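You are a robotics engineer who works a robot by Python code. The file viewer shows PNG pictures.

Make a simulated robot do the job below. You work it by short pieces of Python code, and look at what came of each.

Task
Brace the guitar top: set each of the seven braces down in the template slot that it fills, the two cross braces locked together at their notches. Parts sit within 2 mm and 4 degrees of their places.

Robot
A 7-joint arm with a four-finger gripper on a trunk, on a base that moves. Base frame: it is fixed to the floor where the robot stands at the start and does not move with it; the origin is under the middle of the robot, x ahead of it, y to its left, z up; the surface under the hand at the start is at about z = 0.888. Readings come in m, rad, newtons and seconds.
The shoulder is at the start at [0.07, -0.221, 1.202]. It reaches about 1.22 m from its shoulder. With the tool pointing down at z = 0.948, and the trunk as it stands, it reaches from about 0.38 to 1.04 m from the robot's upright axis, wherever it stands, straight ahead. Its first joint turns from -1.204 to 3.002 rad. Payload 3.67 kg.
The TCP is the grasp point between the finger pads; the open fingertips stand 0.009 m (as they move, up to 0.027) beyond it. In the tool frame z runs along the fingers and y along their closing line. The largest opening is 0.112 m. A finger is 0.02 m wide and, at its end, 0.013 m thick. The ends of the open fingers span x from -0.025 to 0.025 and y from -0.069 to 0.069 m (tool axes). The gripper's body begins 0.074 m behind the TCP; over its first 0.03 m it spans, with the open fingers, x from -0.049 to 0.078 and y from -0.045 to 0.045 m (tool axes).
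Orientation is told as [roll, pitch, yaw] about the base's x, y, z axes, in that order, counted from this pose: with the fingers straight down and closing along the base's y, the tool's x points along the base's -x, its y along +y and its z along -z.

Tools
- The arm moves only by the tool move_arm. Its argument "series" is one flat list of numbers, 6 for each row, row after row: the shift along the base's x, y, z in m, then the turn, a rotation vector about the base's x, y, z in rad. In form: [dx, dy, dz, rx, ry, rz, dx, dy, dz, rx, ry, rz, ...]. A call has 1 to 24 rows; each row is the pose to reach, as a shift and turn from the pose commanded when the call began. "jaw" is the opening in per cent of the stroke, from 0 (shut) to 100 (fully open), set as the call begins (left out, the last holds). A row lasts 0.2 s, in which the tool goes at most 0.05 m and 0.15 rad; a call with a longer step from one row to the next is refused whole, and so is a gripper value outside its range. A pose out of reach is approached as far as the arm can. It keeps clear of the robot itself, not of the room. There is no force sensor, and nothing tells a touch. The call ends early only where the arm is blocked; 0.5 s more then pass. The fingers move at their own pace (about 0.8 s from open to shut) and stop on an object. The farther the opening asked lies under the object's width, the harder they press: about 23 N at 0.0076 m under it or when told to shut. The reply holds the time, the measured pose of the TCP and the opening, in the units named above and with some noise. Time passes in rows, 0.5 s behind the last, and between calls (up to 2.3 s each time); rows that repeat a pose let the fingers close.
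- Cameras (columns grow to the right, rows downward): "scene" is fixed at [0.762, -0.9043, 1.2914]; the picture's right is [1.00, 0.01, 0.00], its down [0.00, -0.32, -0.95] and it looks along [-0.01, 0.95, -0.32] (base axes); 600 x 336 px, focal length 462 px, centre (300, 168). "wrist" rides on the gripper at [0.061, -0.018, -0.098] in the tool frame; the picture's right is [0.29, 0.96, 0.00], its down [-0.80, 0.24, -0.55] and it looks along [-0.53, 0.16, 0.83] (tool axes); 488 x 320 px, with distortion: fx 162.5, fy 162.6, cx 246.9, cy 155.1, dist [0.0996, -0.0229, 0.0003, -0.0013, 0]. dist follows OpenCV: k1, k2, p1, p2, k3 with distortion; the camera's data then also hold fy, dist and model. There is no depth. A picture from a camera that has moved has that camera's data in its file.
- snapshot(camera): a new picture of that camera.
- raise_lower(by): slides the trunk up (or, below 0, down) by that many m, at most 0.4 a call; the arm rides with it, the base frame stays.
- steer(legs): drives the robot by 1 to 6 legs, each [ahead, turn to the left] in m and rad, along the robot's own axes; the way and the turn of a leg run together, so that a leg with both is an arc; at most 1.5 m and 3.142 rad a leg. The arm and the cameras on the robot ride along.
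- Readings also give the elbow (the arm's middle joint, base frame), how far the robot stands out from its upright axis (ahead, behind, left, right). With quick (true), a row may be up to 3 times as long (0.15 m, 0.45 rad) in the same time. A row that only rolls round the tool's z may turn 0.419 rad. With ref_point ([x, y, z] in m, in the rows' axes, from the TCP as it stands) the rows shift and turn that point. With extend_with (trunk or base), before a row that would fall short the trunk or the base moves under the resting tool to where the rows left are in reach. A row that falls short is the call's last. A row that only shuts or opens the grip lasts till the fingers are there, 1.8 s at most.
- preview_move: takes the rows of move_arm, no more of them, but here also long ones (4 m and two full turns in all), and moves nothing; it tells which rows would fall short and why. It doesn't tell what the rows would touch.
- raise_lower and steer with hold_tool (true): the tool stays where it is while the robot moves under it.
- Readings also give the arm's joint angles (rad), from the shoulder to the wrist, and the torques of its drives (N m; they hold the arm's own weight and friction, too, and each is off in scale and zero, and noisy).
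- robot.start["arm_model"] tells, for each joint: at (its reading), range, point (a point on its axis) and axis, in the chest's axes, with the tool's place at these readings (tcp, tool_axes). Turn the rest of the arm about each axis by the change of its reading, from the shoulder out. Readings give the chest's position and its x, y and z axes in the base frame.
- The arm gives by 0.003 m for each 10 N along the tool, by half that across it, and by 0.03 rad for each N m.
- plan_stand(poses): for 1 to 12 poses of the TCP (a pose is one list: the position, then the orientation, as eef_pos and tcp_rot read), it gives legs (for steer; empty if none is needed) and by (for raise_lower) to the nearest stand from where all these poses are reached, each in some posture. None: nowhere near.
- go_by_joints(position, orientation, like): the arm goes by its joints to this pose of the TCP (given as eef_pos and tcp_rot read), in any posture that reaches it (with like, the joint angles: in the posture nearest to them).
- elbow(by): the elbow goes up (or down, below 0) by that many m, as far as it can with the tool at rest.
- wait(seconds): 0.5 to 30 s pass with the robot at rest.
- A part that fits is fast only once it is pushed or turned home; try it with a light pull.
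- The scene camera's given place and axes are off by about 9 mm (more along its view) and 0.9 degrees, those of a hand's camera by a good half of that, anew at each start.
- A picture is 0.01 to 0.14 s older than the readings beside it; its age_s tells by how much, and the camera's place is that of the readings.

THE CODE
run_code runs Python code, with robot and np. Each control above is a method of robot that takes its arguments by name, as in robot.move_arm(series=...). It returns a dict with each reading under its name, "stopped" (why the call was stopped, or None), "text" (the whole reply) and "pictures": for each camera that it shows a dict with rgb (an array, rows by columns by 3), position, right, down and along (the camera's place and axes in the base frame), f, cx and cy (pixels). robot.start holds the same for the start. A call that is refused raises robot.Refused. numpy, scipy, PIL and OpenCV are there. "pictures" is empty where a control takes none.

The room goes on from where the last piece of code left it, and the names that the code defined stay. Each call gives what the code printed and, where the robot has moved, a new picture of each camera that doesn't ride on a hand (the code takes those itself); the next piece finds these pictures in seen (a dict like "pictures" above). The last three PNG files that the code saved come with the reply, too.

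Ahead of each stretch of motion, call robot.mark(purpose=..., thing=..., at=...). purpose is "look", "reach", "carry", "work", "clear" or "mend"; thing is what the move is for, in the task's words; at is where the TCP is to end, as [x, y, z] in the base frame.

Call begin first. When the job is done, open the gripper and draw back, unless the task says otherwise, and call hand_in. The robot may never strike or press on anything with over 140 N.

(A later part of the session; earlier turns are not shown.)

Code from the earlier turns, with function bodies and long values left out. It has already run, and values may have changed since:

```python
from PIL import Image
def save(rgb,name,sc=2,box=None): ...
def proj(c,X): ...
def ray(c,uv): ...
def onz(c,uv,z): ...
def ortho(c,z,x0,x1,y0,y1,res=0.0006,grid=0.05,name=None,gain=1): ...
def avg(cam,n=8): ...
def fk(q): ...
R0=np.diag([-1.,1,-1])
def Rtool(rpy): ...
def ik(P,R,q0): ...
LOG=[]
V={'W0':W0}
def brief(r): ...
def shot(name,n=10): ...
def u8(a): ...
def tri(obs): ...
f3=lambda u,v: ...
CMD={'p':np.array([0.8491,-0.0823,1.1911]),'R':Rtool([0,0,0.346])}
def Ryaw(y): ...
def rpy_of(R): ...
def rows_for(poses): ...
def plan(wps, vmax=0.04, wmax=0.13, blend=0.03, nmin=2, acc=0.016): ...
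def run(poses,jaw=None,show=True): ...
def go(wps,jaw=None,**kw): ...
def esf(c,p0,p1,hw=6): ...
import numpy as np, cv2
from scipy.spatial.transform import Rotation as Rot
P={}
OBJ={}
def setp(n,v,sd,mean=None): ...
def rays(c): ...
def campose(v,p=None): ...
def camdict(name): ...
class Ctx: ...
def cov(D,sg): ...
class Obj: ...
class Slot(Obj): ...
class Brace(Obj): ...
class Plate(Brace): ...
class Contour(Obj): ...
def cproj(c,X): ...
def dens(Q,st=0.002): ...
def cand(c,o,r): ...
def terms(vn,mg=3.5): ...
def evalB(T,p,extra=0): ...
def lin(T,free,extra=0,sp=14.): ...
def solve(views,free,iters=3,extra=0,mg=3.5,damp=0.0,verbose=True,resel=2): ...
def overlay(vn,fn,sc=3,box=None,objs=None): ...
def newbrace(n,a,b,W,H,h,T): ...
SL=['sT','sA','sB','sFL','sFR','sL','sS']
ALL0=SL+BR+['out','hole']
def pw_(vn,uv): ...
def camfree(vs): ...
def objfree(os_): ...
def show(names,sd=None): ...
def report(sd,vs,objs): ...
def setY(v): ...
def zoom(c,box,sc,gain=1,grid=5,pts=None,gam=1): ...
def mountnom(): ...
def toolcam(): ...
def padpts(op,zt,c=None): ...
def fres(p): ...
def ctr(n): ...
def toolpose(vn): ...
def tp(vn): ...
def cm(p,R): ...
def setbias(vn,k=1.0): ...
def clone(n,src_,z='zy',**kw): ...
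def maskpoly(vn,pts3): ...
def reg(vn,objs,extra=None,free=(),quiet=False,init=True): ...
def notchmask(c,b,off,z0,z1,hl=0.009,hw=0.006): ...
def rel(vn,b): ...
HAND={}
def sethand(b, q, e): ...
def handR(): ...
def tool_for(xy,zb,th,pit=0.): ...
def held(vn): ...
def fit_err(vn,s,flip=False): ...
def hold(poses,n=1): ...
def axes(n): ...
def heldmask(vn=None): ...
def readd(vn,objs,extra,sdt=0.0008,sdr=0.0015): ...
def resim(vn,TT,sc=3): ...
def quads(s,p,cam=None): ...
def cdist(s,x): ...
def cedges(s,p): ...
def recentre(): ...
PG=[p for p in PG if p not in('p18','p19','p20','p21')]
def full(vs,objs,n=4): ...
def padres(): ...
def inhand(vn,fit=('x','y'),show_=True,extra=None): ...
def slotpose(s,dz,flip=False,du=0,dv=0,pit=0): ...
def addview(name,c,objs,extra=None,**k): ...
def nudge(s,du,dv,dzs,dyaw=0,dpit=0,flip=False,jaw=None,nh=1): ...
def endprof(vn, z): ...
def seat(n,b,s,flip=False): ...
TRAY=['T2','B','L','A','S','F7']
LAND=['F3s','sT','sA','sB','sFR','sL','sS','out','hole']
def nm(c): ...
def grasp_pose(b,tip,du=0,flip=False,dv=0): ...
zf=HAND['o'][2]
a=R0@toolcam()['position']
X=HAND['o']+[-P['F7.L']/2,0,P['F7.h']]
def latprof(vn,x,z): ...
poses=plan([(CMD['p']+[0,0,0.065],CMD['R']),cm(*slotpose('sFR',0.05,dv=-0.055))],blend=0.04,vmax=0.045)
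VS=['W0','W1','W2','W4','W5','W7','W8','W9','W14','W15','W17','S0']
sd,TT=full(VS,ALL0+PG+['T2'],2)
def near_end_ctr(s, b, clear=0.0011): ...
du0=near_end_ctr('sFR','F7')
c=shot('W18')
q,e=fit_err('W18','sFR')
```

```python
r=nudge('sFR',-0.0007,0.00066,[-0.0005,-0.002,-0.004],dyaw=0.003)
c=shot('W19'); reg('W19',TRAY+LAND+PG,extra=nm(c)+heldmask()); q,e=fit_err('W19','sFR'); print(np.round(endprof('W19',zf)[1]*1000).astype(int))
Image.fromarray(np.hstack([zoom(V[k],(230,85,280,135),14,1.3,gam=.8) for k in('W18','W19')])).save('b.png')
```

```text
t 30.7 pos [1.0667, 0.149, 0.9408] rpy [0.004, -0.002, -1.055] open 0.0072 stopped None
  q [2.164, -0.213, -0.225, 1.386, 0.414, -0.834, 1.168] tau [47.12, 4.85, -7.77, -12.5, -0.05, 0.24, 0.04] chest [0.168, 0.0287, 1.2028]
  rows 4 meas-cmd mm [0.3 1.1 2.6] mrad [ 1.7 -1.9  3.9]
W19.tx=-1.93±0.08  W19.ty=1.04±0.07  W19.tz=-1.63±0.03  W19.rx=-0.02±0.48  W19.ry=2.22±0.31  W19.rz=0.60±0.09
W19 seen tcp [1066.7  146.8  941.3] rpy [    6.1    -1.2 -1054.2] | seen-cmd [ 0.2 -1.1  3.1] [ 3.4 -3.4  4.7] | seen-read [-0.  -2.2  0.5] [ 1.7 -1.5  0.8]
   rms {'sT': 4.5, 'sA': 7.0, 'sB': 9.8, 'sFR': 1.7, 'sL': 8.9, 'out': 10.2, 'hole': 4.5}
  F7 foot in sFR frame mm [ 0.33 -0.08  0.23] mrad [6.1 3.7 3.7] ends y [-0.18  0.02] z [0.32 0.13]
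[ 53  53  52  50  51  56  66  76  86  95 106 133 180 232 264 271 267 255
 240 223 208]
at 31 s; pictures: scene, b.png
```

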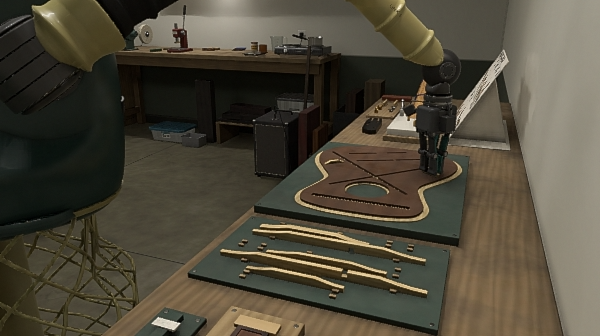

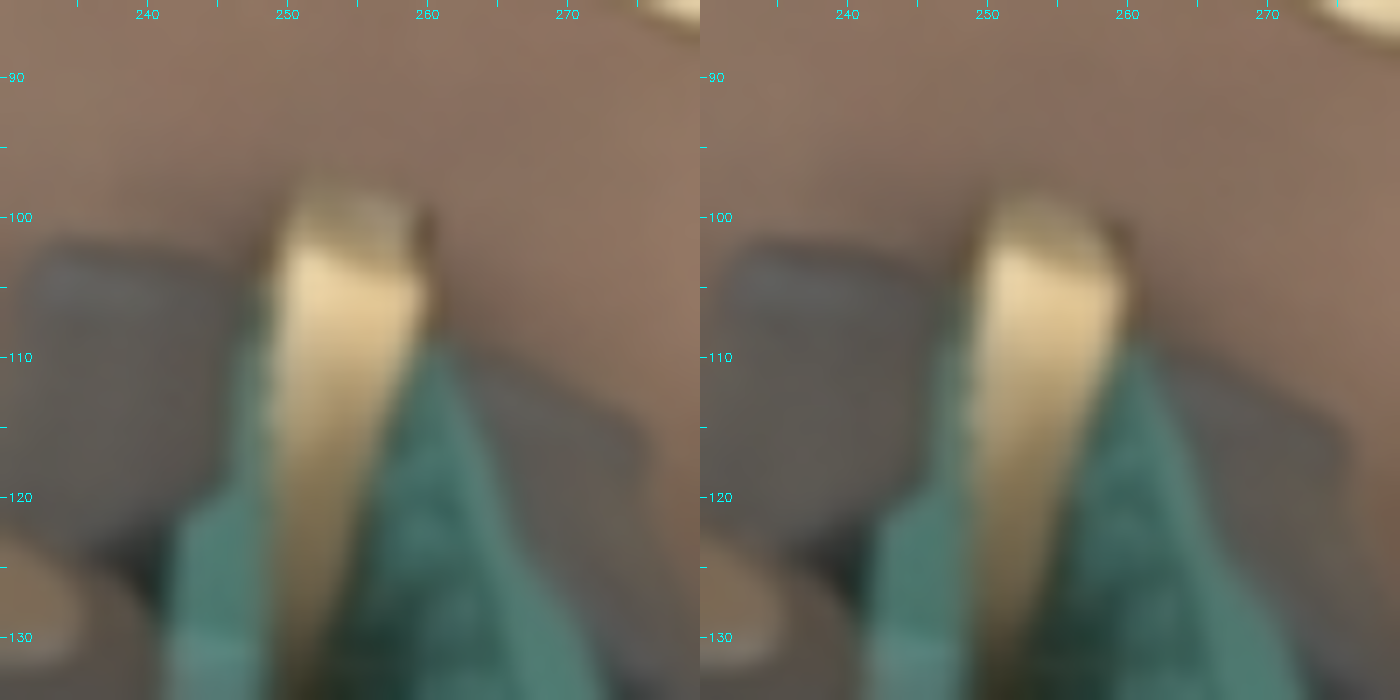

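```python
r=nudge('sFR',-0.0005,0.0,[0.002,0.0015,-0.0005],dyaw=-0.004)
c=shot('W20'); reg('W20',TRAY+LAND+PG,extra=nm(c)+heldmask()); q,e=fit_err('W20','sFR'); print(np.round(endprof('W20',zf)[1]*1000).astype(int))
Image.fromarray(np.hstack([zoom(V[k],(230,85,280,135),14,1.3,gam=.8) for k in('W19','W20')])).save('b.png')
```

```text
t 31.6 pos [1.0669, 0.1489, 0.9408] rpy [0.004, -0.002, -1.055] open 0.0072 stopped None
  q [2.162, -0.213, -0.225, 1.386, 0.414, -0.834, 1.168] tau [46.6, 4.12, -7.37, -12.6, -0.13, 0.22, 0.04] chest [0.1679, 0.0288, 1.2028]
  rows 4 meas-cmd mm [0.7 0.6 3.1] mrad [ 1.7 -1.9  7.9]
W20.tx=-1.97±0.08  W20.ty=1.06±0.07  W20.tz=-1.63±0.03  W20.rx=0.29±0.48  W20.ry=1.83±0.32  W20.rz=0.78±0.09
W20 seen tcp [1066.8  146.7  941.3] rpy [    5.9    -1.1 -1054.7] | seen-cmd [ 0.6 -1.6  3.6] [ 3.3 -3.2  8.2] | seen-read [-0.1 -2.2  0.5] [ 1.7 -1.2  0.3]
   rms {'sT': 4.4, 'sA': 7.1, 'sB': 10.1, 'sFR': 1.7, 'sL': 8.4, 'out': 10.0, 'hole': 4.3}
  F7 foot in sFR frame mm [0.45 0.   0.23] mrad [5.9 3.8 3.2] ends y [-0.08  0.09] z [0.33 0.13]
[ 52  52  51  50  49  52  59  70  82  94 105 131 177 229 261 268 264 252
 237 219 204]
at 32 s; pictures: scene, b.png
```

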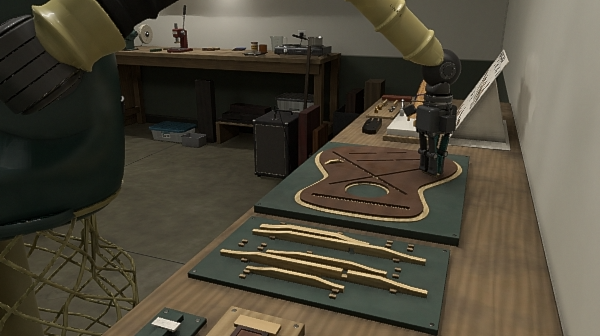

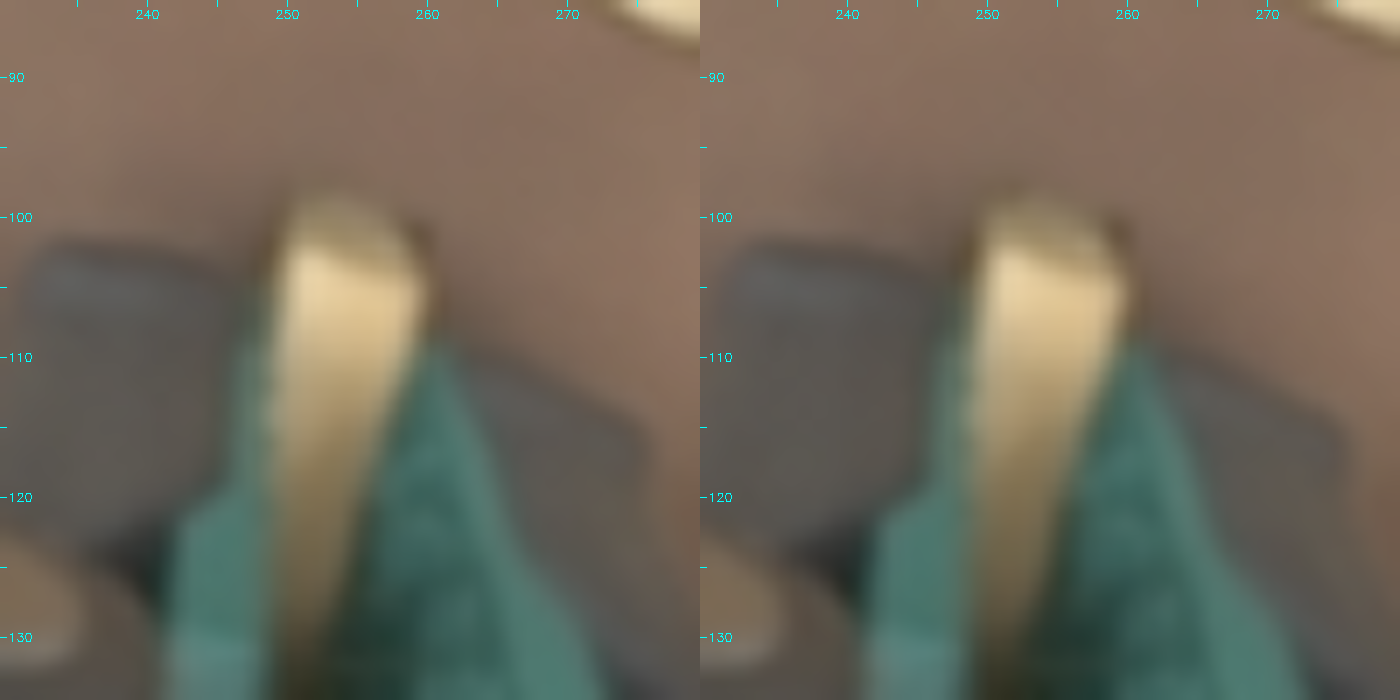

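```python
brief(LOG[-1]); c=avg('wrist',4); print('same view',np.abs(c['rgb']/c['rgb'].mean()-V['W20']['rgb']/V['W20']['rgb'].mean()).max())
for k in('W18','W19','W20'): readd(k,LAND,heldmask()+[np.array([(244,92),(268,92),(268,112),(244,112)])],sdt=0.001,sdr=0.0018)
VS=['W0','W1','W2','W4','W5','W7','W8','W9','W14','W15','W17','W18','W20','S0']
sd,TT=full(VS,ALL0+PG+['T2'],2); TIP=P['pad.tip']
for o in SL: show(OBJ[o].names()[:5],sd)
solve(['W19'],camfree(['W19']),iters=4,verbose=False)
for k in('W18','W19','W20'): fit_err(k,'sFR')
print({T['o'].n:round(float(T['r'].std()),1) for T in TT if T['v']['name']=='W20'})
df=(V['W20']['rgb']/V['W20']['rgb'].mean()-V['W19']['rgb']/V['W19']['rgb'].mean()).mean(2)*400+128
save(u8(df),'a.png',3); Image.fromarray(resim('W20',TT)).save('b.png'); overlay('W17','c.png',14,(270,90,320,155))
```

```text
t 31.6 pos [1.0669, 0.1489, 0.9408] rpy [0.004, -0.002, -1.055] open 0.0072 stopped None
  q [2.162, -0.213, -0.225, 1.386, 0.414, -0.834, 1.168] tau [46.6, 4.12, -7.37, -12.6, -0.13, 0.22, 0.04] chest [0.1679, 0.0288, 1.2028]
same view 0.03242606
[838.33 232.82] [ 780.94 -272.14] 0.90609 0.3447 6.751
[838.33 232.83] [ 780.92 -272.11] 0.90609 0.34469 6.738
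sT.x=876.56±0.31  sT.y=-14.71±0.26  sT.th=-355.34±0.98  sT.L=209.52±0.26  sT.W=13.83±0.03
sA.x=912.17±0.37  sA.y=178.38±0.34  sA.th=-1140.25±0.96  sA.L=345.39±0.41  sA.W=8.84±0.02
sB.x=961.71±0.37  sB.y=148.78±0.32  sB.th=429.36±0.94  sB.L=314.80±0.36  sB.W=8.62±0.02
sFL.x=838.33±0.47  sFL.y=232.83±0.39  sFL.th=355.43±4.23  sFL.L=53.15±0.58  sFL.W=7.80±0.16
sFR.x=1066.98±0.45  sFR.y=147.77±0.40  sFR.th=-1056.30±4.90  sFR.L=53.42±0.42  sFR.W=7.72±0.17
sL.x=1001.43±0.50  sL.y=261.28±0.41  sL.th=74.02±1.15  sL.L=205.71±0.54  sL.W=7.90±0.03
sS.x=965.10±2.06  sS.y=322.61±0.48  sS.th=59.97±3.49  sS.L=162.42±4.03  sS.W=7.83±0.31
  F7 foot in sFR frame mm [ 0.58 -0.72  2.01] mrad [ 4.7  5.4 -7.2] ends y [-0.53 -0.91] z [2.15 1.87]
  F7 foot in sFR frame mm [ 0.11 -0.17  0.49] mrad [6.2 3.9 2.1] ends y [-0.22 -0.11] z [0.59 0.39]
  F7 foot in sFR frame mm [ 0.24 -0.06  0.47] mrad [6.1 3.7 1.7] ends y [-0.11 -0.02] z [0.57 0.37]
{'sT': 4.3, 'sA': 7.0, 'sB': 9.3, 'sL': 8.4, 'out': 8.8, 'hole': 3.8}
at 32 s; pictures: a.png, b.png, c.png
```

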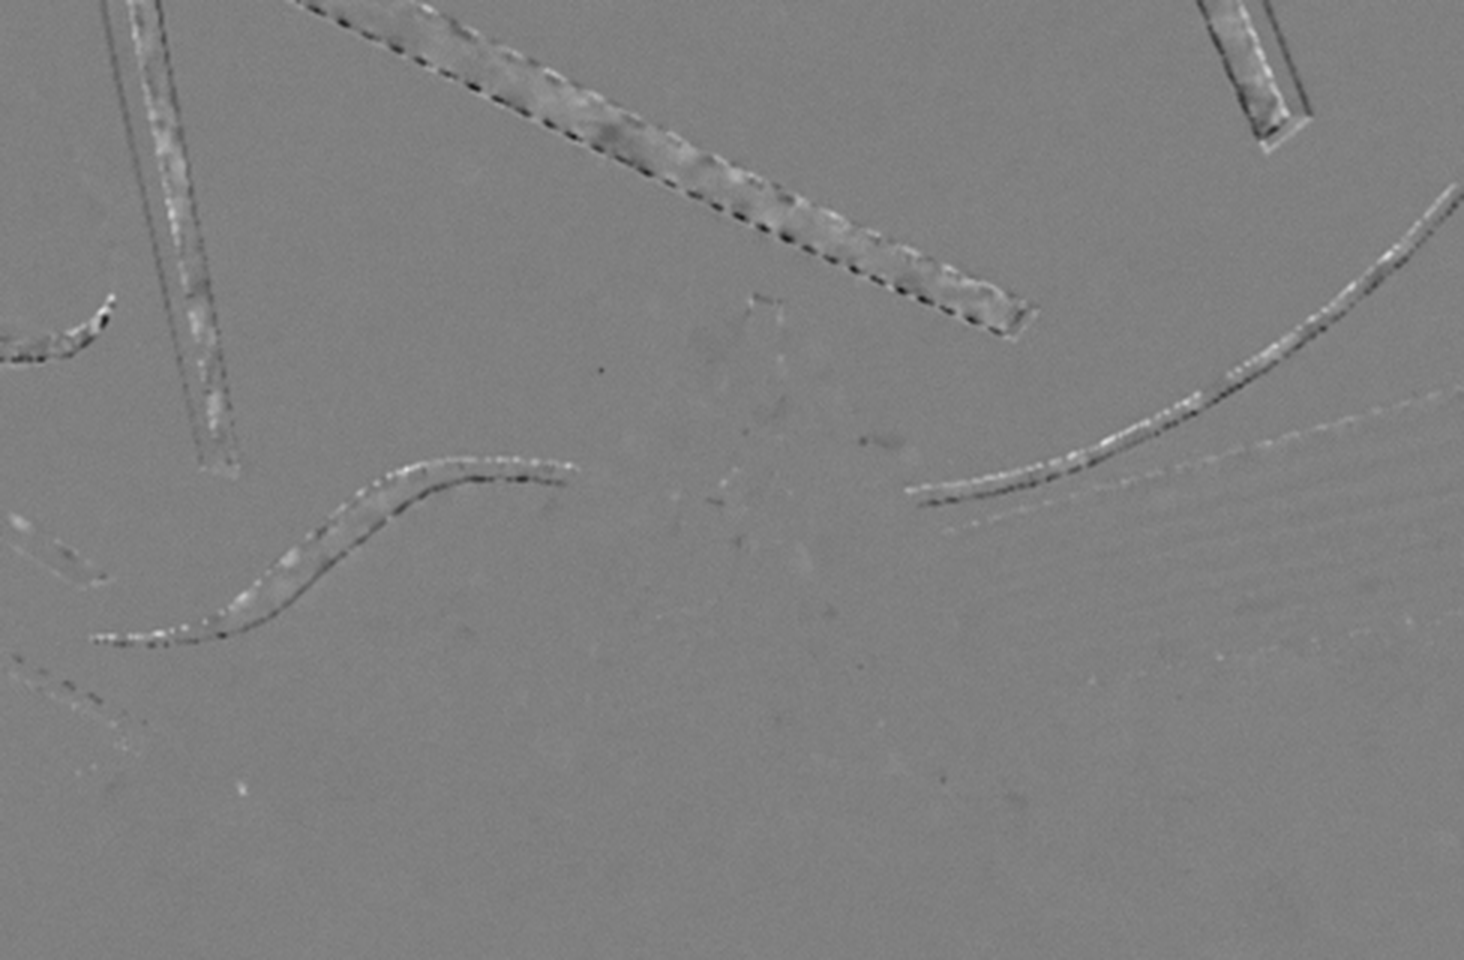

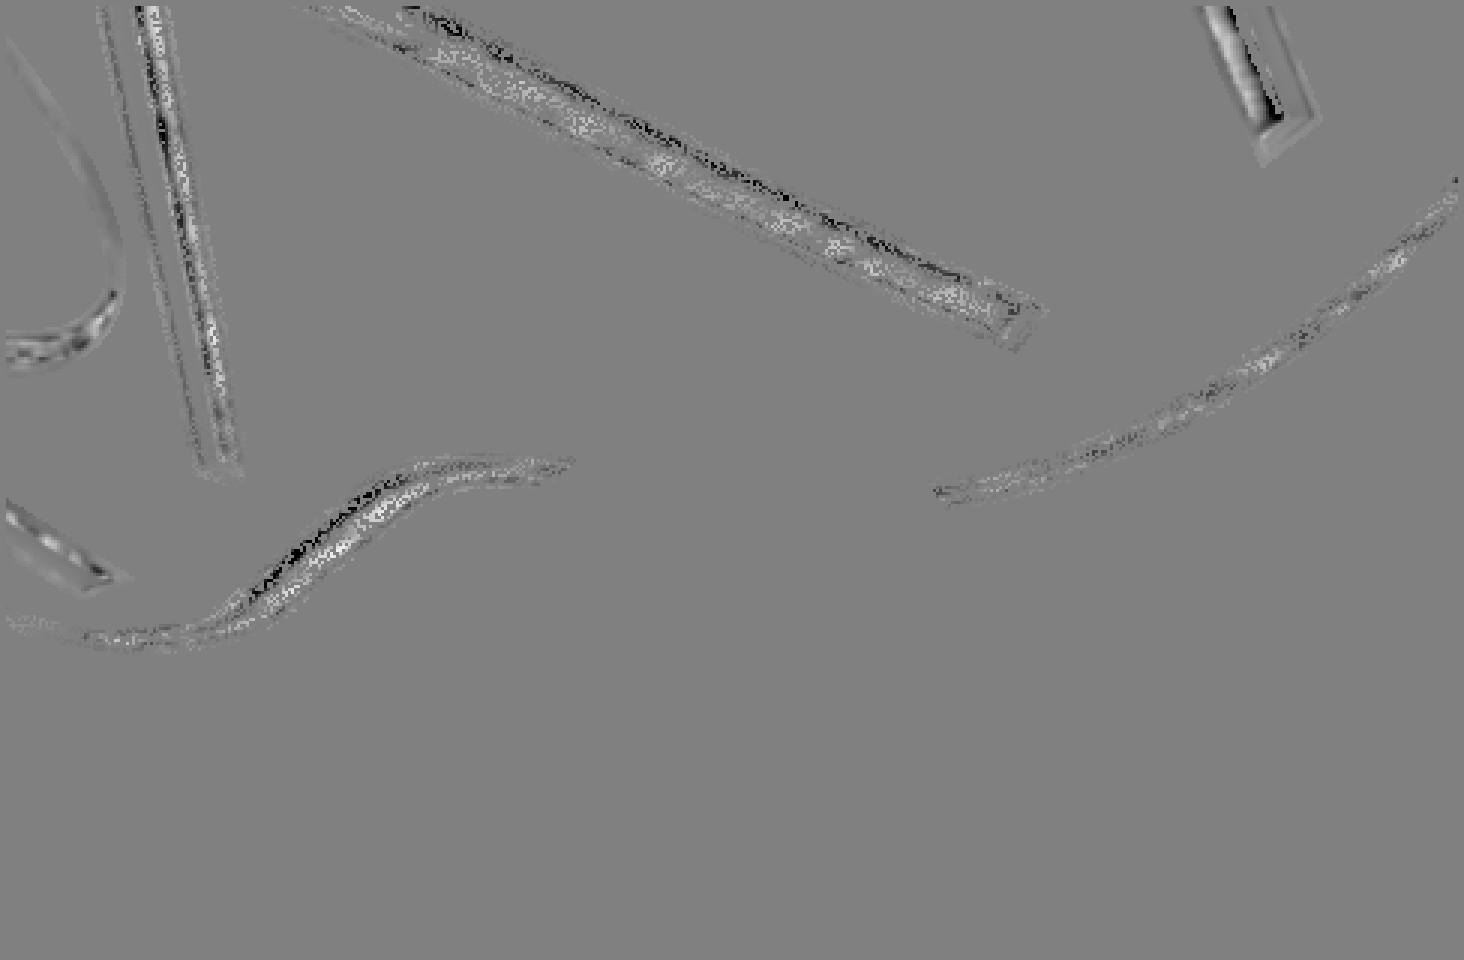

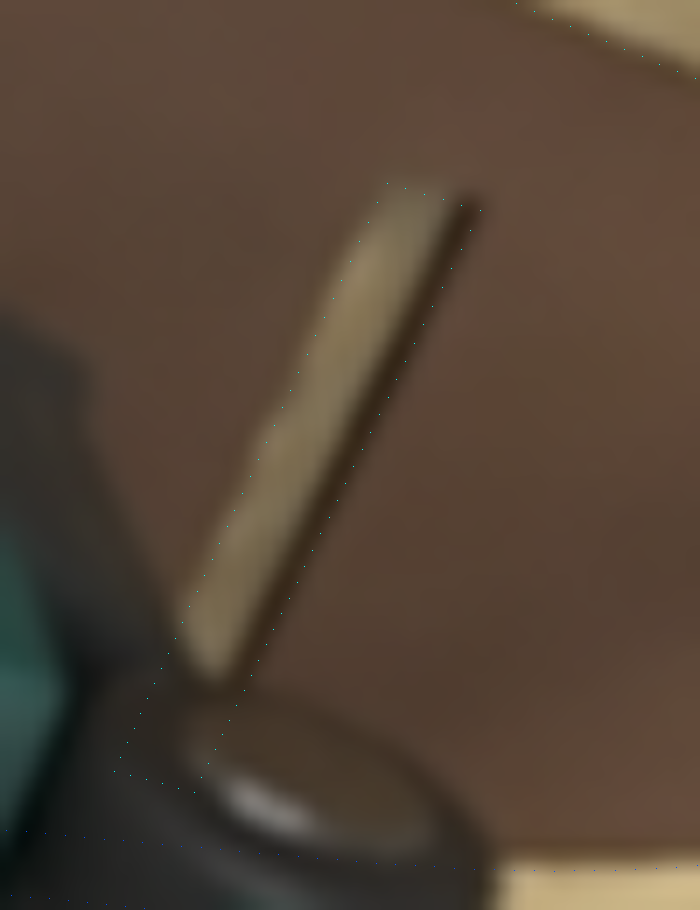

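```python
def slide(s,steps,flip=False,jaw=None,nh=1):
    # steps: rows of (along, across, up) from the commanded pose, in the slot's axes
    u_,v_=axes(s)
    if flip: u_,v_=-u_,-v_
    return run(hold([(CMD['p']+np.r_[a*u_+b*v_,z],CMD['R']) for a,b,z in steps],nh),jaw)
r=slide('sFR',[(-0.0005,0,0.001),(-0.0011,0,0.0005),(-0.0011,0,-0.0003)])
c=shot('W21'); reg('W21',LAND,extra=heldmask()); q,e=fit_err('W21','sFR'); print(np.round(endprof('W21',zf)[1]*1000).astype(int))
Image.fromarray(np.hstack([zoom(V[k],(230,85,280,135),14,1.3,gam=.8) for k in('W20','W21')])).save('b.png')
```

```text
t 32.6 pos [1.0666, 0.1488, 0.9377] rpy [0.002, -0.001, -1.055] open 0.0072 stopped None
  q [2.161, -0.213, -0.223, 1.386, 0.415, -0.833, 1.168] tau [49.55, 2.82, -6.33, -14.09, 0.24, -0.17, 0.13] chest [0.1685, 0.0286, 1.2027]
  rows 4 meas-cmd mm [ 1.  -0.5  0.3] mrad [1.6 0.3 7.9]
W21.tx=-0.64±0.08  W21.ty=1.47±0.07  W21.tz=-0.15±0.03  W21.rx=1.92±0.45  W21.ry=1.27±0.31  W21.rz=1.42±0.09
W21 seen tcp [1066.6  147.7  938.6] rpy [ 4.1000e+00  8.0000e-01 -1.0551e+03] | seen-cmd [ 1.  -1.5  1.2] [ 4.2 -0.6  7.8] | seen-read [ 0.  -1.1  0.9] [ 2.7 -0.9 -0.1]
   rms {'sT': 6.2, 'sA': 7.0, 'sB': 9.4, 'sL': 8.8, 'out': 8.8, 'hole': 4.0}
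  F7 foot in sFR frame mm [-0.8  -0.34 -2.09] mrad [4.1 5.8 1.3] ends y [-0.38 -0.31] z [-1.94 -2.24]
[ 50  49  49  49  49  47  45  47  60  83 109 138 181 230 260 267 265 255
 241 224 209]
at 33 s; pictures: scene, b.png
```

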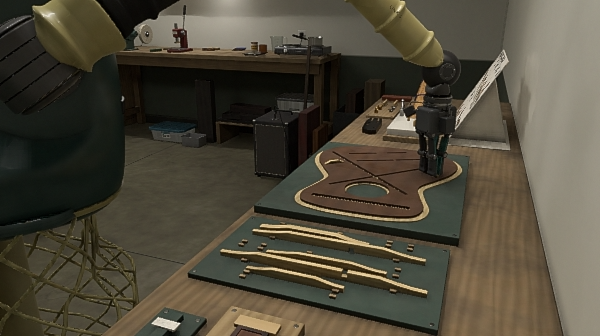

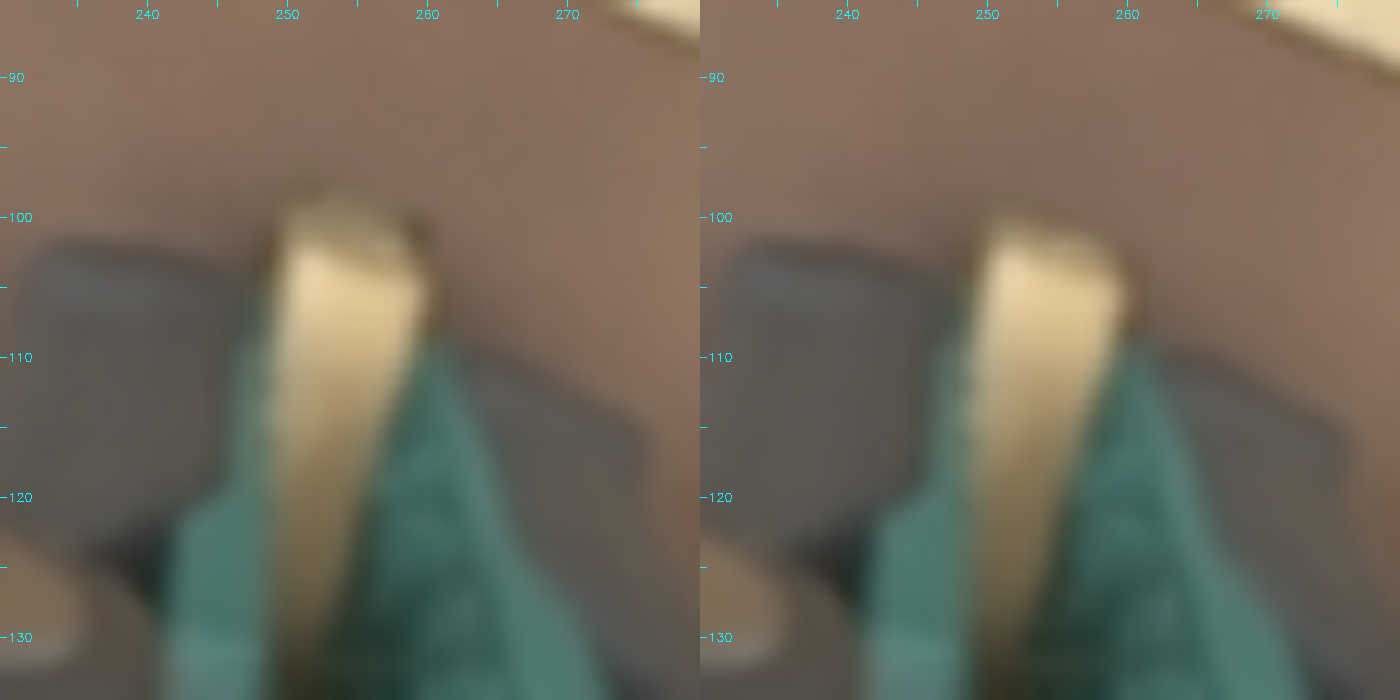

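```python
r=slide('sFR',[(0.0004,0.0002,-0.0024),(0.0006,0.0003,-0.0039)],nh=0)
c=shot('W22'); reg('W22',LAND,extra=heldmask()); q,e=fit_err('W22','sFR')
if q[2]<-0.0048:
    tgt=CMD['p']+[-0.03,-0.035,0.065]
    robot.mark(purpose='clear',thing='second finger brace',at=[float(x) for x in tgt])
    poses=[(CMD['p'],CMD['R'])]+plan([(CMD['p']+[0,0,0.035],CMD['R']),(tgt,Rot.from_rotvec([0,0,0.08]).as_matrix()@CMD['R'])],acc=0.012)
    r=run(poses,jaw=11.5)
    c=shot('W23'); seat('F7s','F7','sFR'); LAND=[o for o in LAND if o!='sFR']+['F7s']
    reg('W23',TRAY+LAND,extra=nm(c),free=['F7s.x','F7s.y']); overlay('W23','a.png'); show(['sFR.x','sFR.y'])
```

```text
t 33.1 pos [1.0673, 0.1488, 0.9336] rpy [0.002, -0.001, -1.055] open 0.0072 stopped None
  q [2.157, -0.211, -0.222, 1.384, 0.415, -0.831, 1.168] tau [48.76, 4.57, -6.86, -14.13, -0.05, 0.22, 0.05] chest [0.1685, 0.0288, 1.2027]
  rows 2 meas-cmd mm [ 1.1 -0.1  0.1] mrad [1.6 0.3 7.9]
W22.tx=-1.24±0.08  W22.ty=1.44±0.07  W22.tz=-0.09±0.03  W22.rx=0.18±0.45  W22.ry=0.95±0.32  W22.rz=0.21±0.09
W22 seen tcp [1067.2  148.   935.2] rpy [    3.1     1.4 -1055.3] | seen-cmd [ 1.  -0.9  1.7] [4.2 0.5 7.5] | seen-read [-0.1 -0.8  1.6] [ 2.6  0.3 -0.3]
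   rms {'sT': 5.5, 'sA': 6.0, 'sB': 9.2, 'sL': 8.4, 'out': 8.6, 'hole': 3.4}
  F7 foot in sFR frame mm [-0.77  0.23 -5.42] mrad [3.1 6.3 1. ] ends y [0.2  0.25] z [-5.25 -5.59]
t 35.2 pos [1.035, 0.1146, 0.9993] rpy [0.005, -0.003, -0.977] open 0.013 stopped None
  q [2.304, -0.19, -0.206, 1.525, 0.38, -0.829, 1.066] tau [45.74, 3.34, -7.26, -14.36, -0.08, -0.06, 0.15] chest [0.1683, 0.0286, 1.2027]
  rows 6 meas-cmd mm [-1.2  0.7  0.8] mrad [ 1.5 -3.2  5.9]
W23.tx=0.41±0.04  W23.ty=0.82±0.05  W23.tz=0.39±0.02  W23.rx=0.18±0.23  W23.ry=-1.97±0.16  W23.rz=2.46±0.09  F7s.x=1066.82±0.07  F7s.y=148.53±0.09
W23 seen tcp [1036.7  112.9  999.9] rpy [   3.6   -3.5 -981.5] | seen-cmd [ 0.5 -1.   1.4] [ 0.4 -2.3  1.4] | seen-read [ 1.7 -1.7  0.6] [-1.2  0.9 -4.5]
   rms {'B': 7.7, 'A': 5.3, 'sT': 6.0, 'sA': 9.1, 'sB': 8.8, 'sL': 7.2, 'out': 6.4, 'hole': 4.9, 'F7s': 4.3}
sFR.x=1066.98  sFR.y=147.77
at 35 s; pictures: scene, a.png
```

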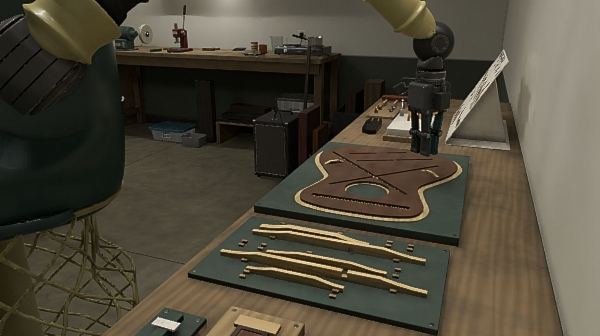

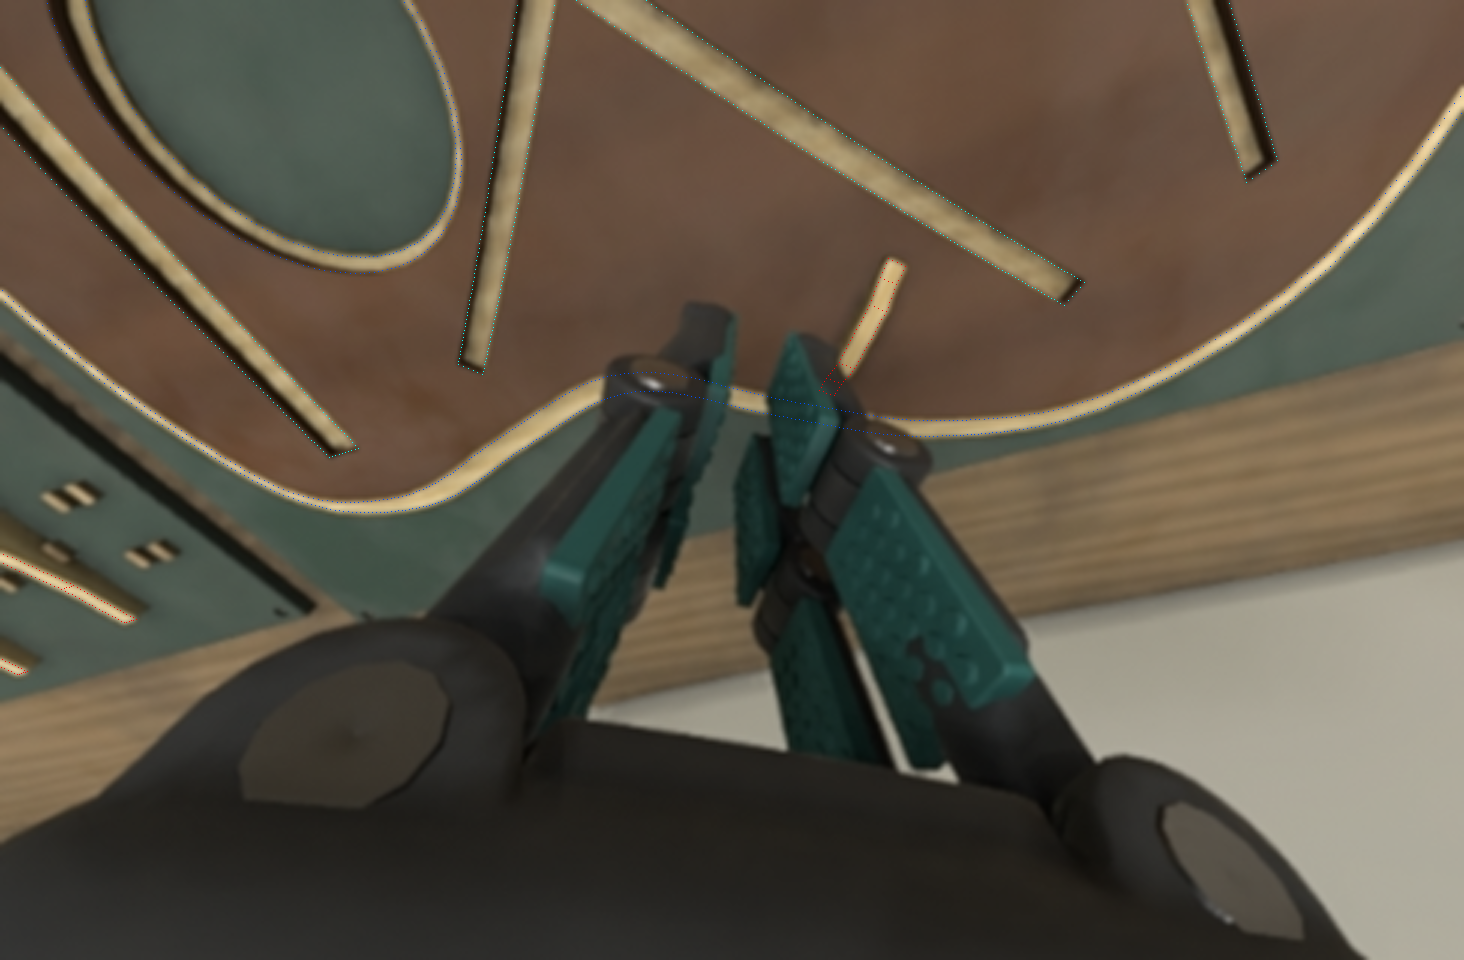

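```python
OBJ['F7s'].passive=True
BIAS={'p':np.array([0.0005,-0.0005,0.0005]),'r':np.array([0.0,0.0,0.003])}
robot.mark(purpose='reach',thing='short tone bar',at=[float(x) for x in grasp_pose('S',0.0085)[0]])
r=go([cm(*grasp_pose('S',0.068)),cm(*grasp_pose('S',0.024))],blend=0.04,vmax=0.045)
c=shot('W24'); reg('W24',TRAY+LAND+PG,extra=nm(c)); overlay('W24','a.png'); rel('W24','S')
```

```text
t 38.9 pos [0.7458, -0.2936, 0.9384] rpy [0.0, 0.002, -0.359] open 0.013 stopped None
  q [2.683, 0.358, -0.564, 2.337, -0.124, -0.234, 0.171] tau [24.75, -18.05, -0.56, -6.54, 0.01, -0.2, 0.14] chest [0.1687, 0.0287, 1.2027]
  rows 15 meas-cmd mm [ 0.8 -1.2 -0.8] mrad [ 0.7  1.9 -1.8]
W24.tx=-0.41±0.02  W24.ty=-1.05±0.03  W24.tz=0.44±0.04  W24.rx=0.63±0.18  W24.ry=-0.74±0.22  W24.rz=-0.17±0.16
W24 seen tcp [ 745.6 -294.   939.7] rpy [  -0.5    1.3 -359. ] | seen-cmd [ 0.6 -1.5  0.5] [-0.1  1.4 -1.8] | seen-read [-0.2 -0.4  1.3] [-0.8 -0.5  0. ]
   rms {'T2': 5.6, 'B': 5.9, 'L': 6.3, 'A': 5.6, 'S': 11.2, 'sT': 2.5, 'sA': 2.1, 'out': 5.7}
  tips in S frame mm [ 0.44 -0.93 23.96] mrad [-0.5  1.3 -4.8]
at 39 s; pictures: scene, a.png
```

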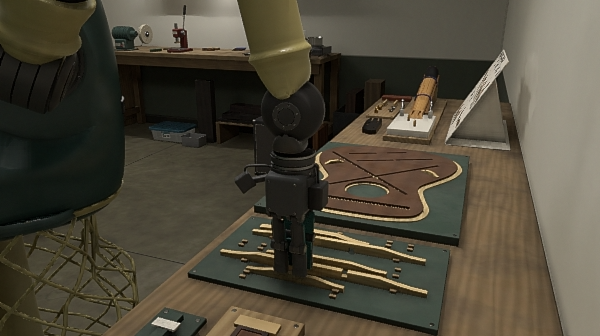

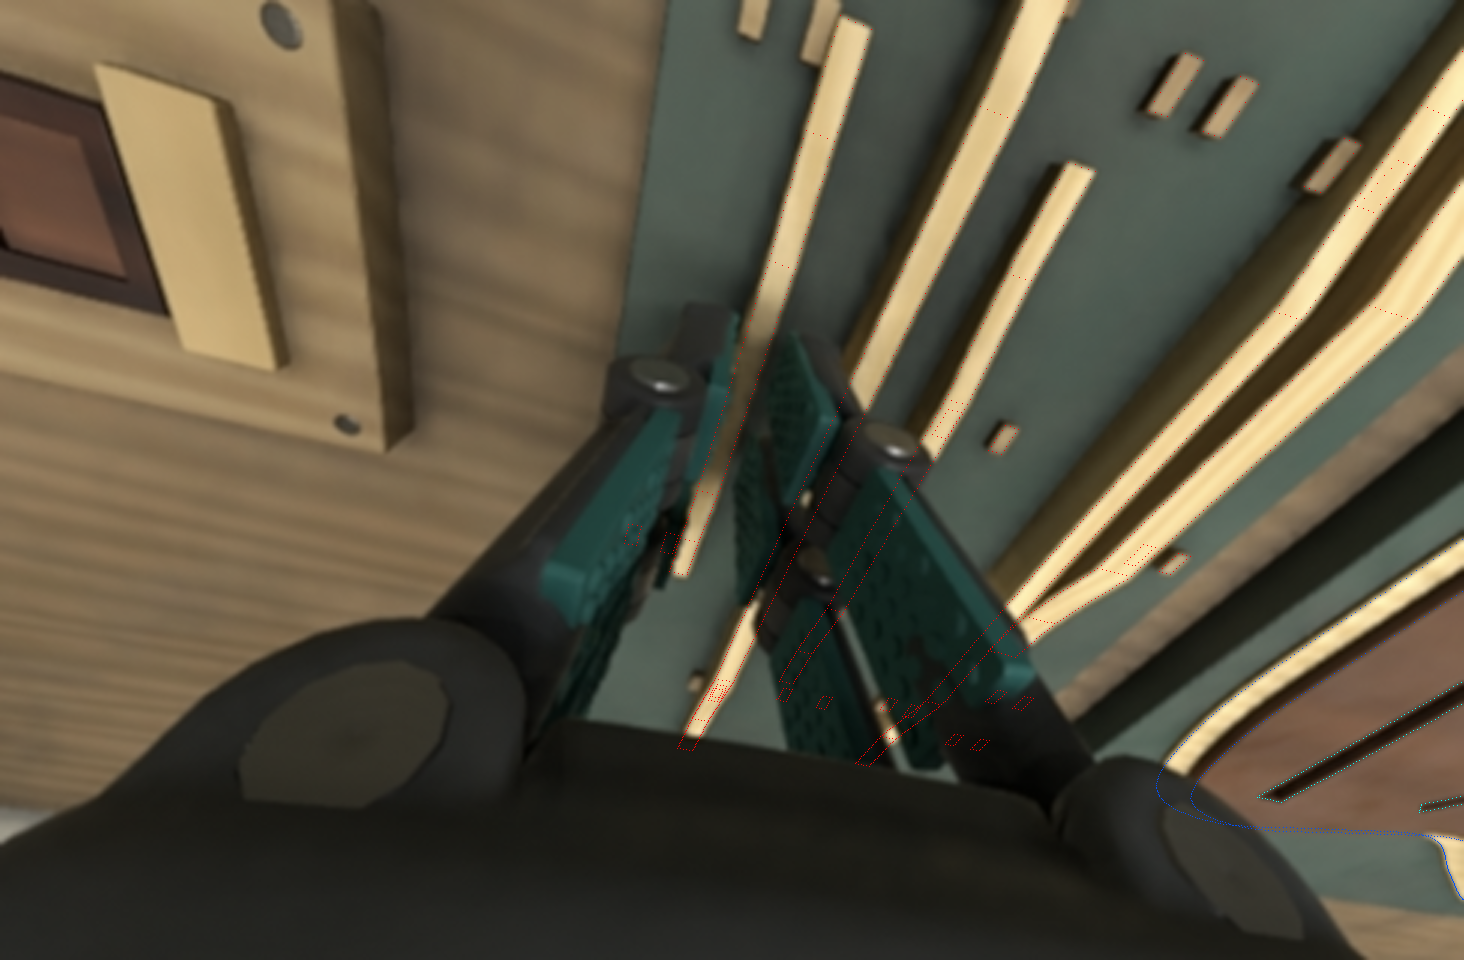

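```python
setbias('W24')
r=go([cm(*grasp_pose('S',0.016)),cm(*grasp_pose('S',0.0087))],acc=0.006,blend=0.004)
r=run([(CMD['p'],CMD['R'])],jaw=0)
TRAY.remove('S'); c=shot('W25'); reg('W25',TRAY+LAND+PG,extra=nm(c)+[np.array([(245,100),(275,0),(300,0),(265,110)])]); q,e=rel('W25','S'); sethand('S',q,e)
print(inhand('W25',fit=('y','th')))
```

```text
t 39.9 pos [0.7465, -0.2914, 0.9239] rpy [0.0, 0.002, -0.35] open 0.013 stopped None
  q [2.649, 0.372, -0.552, 2.335, -0.126, -0.204, 0.169] tau [25.63, -17.38, -1.3, -5.41, -0.09, -0.02, 0.07] chest [0.1685, 0.0284, 1.2027]
  rows 3 meas-cmd mm [ 1.6  0.  -0. ] mrad [0.6 3.2 2.3]
t 40.5 pos [0.7458, -0.2922, 0.9241] rpy [0.0, 0.002, -0.35] open 0.0072 stopped None
  q [2.651, 0.372, -0.552, 2.335, -0.126, -0.204, 0.169] tau [25.67, -17.33, -0.47, -5.64, -0.01, -0.18, 0.05] chest [0.1686, 0.0286, 1.2027]
  rows 1 meas-cmd mm [ 0.9 -0.8  0.2] mrad [0.6 3.2 2.3]
W25.tx=-0.68±0.03  W25.ty=-0.42±0.04  W25.tz=0.48±0.06  W25.rx=0.02±0.24  W25.ry=-1.66±0.34  W25.rz=1.54±0.19
W25 seen tcp [ 745.8 -292.1  924.3] rpy [   0.5    3.1 -350.2] | seen-cmd [ 0.9 -0.7  0.3] [1.5 4.1 2.2] | seen-read [-0.   0.1  0.2] [ 0.9  0.9 -0.2]
   rms {'T2': 5.0, 'B': 5.5, 'L': 6.2, 'A': 5.5, 'sT': 2.5, 'sA': 2.2, 'out': 5.7}
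  tips in S frame mm [-0.12  0.85  8.58] mrad [0.5 3.1 4. ]
held.y=-0.30±0.05  held.th=-4.81±0.74
(array([ 0.00012004, -0.00029719, -0.03501881]), np.float64(-0.0048087357653596955))
at 41 s; pictures: scene, h.png
```

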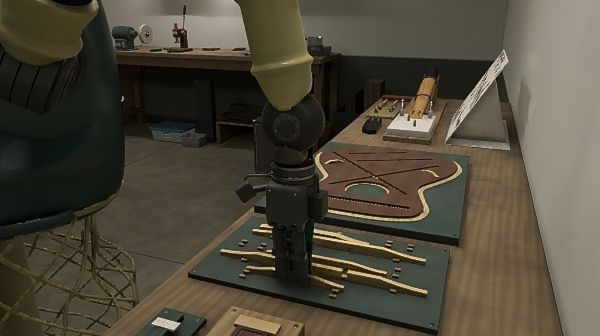

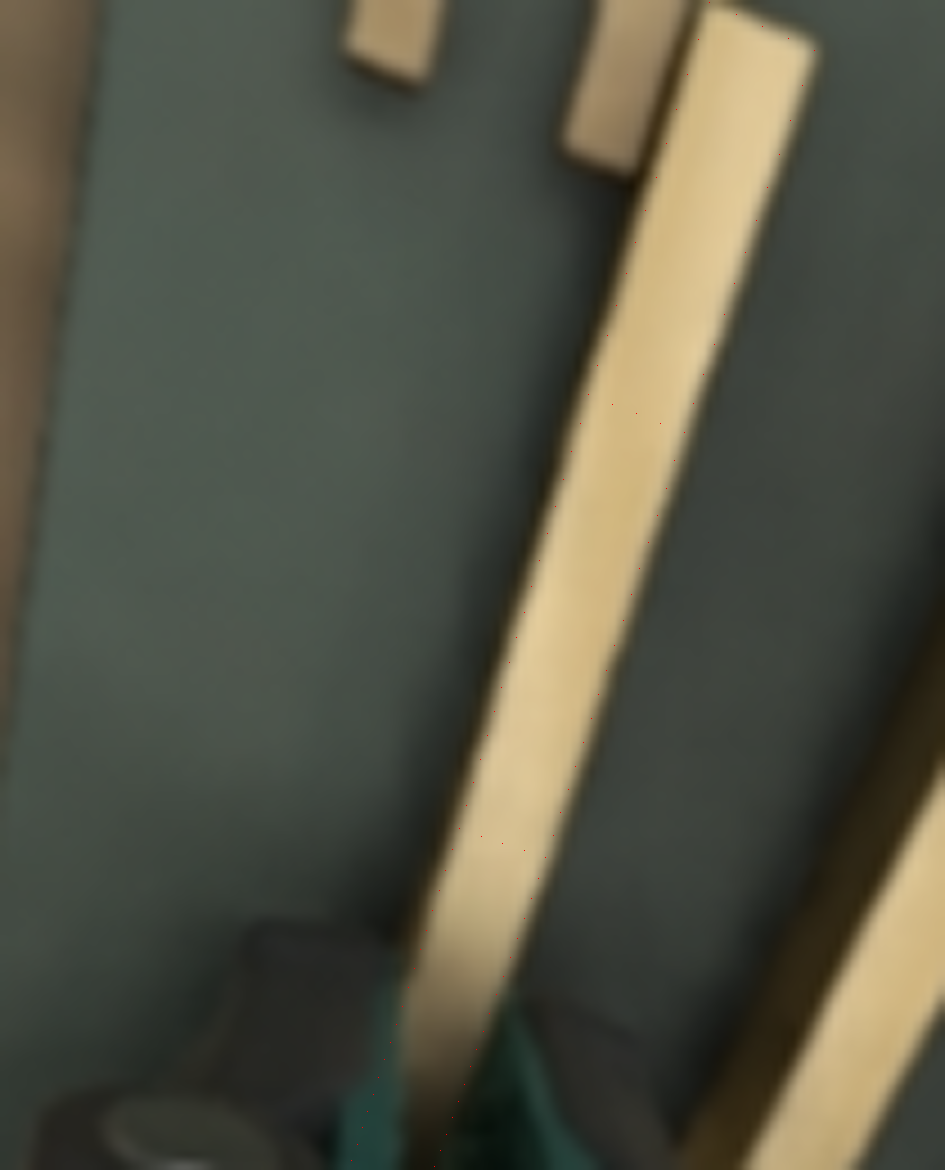

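```python
HAND['o'][1]=-0.0003; HAND['yaw']=-0.0048
robot.mark(purpose='carry',thing='short tone bar',at=[float(x) for x in slotpose('sS',-P['dslot'])[0]])
BIAS={'p':np.array([0.0008,-0.0003,0.001]),'r':np.array([0.0,0.001,0.004])}
poses=plan([(CMD['p']+[0,0,0.07],CMD['R']),cm(*slotpose('sS',0.055,dv=-0.045))],blend=0.04,vmax=0.045)
print(robot.preview_move(series=rows_for(poses+[cm(*slotpose('sS',0.0))]))['text'])
r=run(hold(poses))
c=shot('W26'); reg('W26',LAND,extra=heldmask()); overlay('W26','a.png'); fit_err('W26','sS'); print(inhand('W26',fit=('x','y','th')))
```

```text
every row is in reach
t 44.6 pos [0.9682, 0.2788, 0.9952] rpy [-0.002, 0.0, 0.067] open 0.0072 stopped None
  q [2.313, -0.208, 0.119, 1.477, 0.068, -0.82, 0.469] tau [46.24, 8.23, -2.4, -14.39, 0.03, -0.05, 0.09] chest [0.1687, 0.0287, 1.2025]
  rows 18 meas-cmd mm [1.2 0.5 0.1] mrad [-1.8 -2.2  6.2]
W26.tx=-0.72±0.06  W26.ty=0.04±0.08  W26.tz=0.22±0.05  W26.rx=0.31±0.37  W26.ry=-2.33±0.23  W26.rz=-2.14±0.22
W26 seen tcp [968.3 277.5 995.6] rpy [-3.4  1.6 65.7] | seen-cmd [ 1.4 -0.8  0.5] [-3.3 -0.7  4.9] | seen-read [ 0.1 -1.3  0.4] [-1.5  1.5 -1.3]
   rms {'sA': 6.9, 'sB': 4.5, 'sL': 7.7, 'sS': 9.2, 'out': 9.2}
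  S foot in sS frame mm [  0.59 -45.65  54.47] mrad [-3.4 -1.5  0.9] ends y [-45.73 -45.58] z [54.35 54.6 ]
held.x=0.10±0.02  held.y=-0.32±0.05  held.th=-5.44±0.77
(array([ 9.65340106e-05, -3.23514664e-04, -3.50188076e-02]), np.float64(-0.005443493363180797))
at 45 s; pictures: scene, a.png, h.png
```

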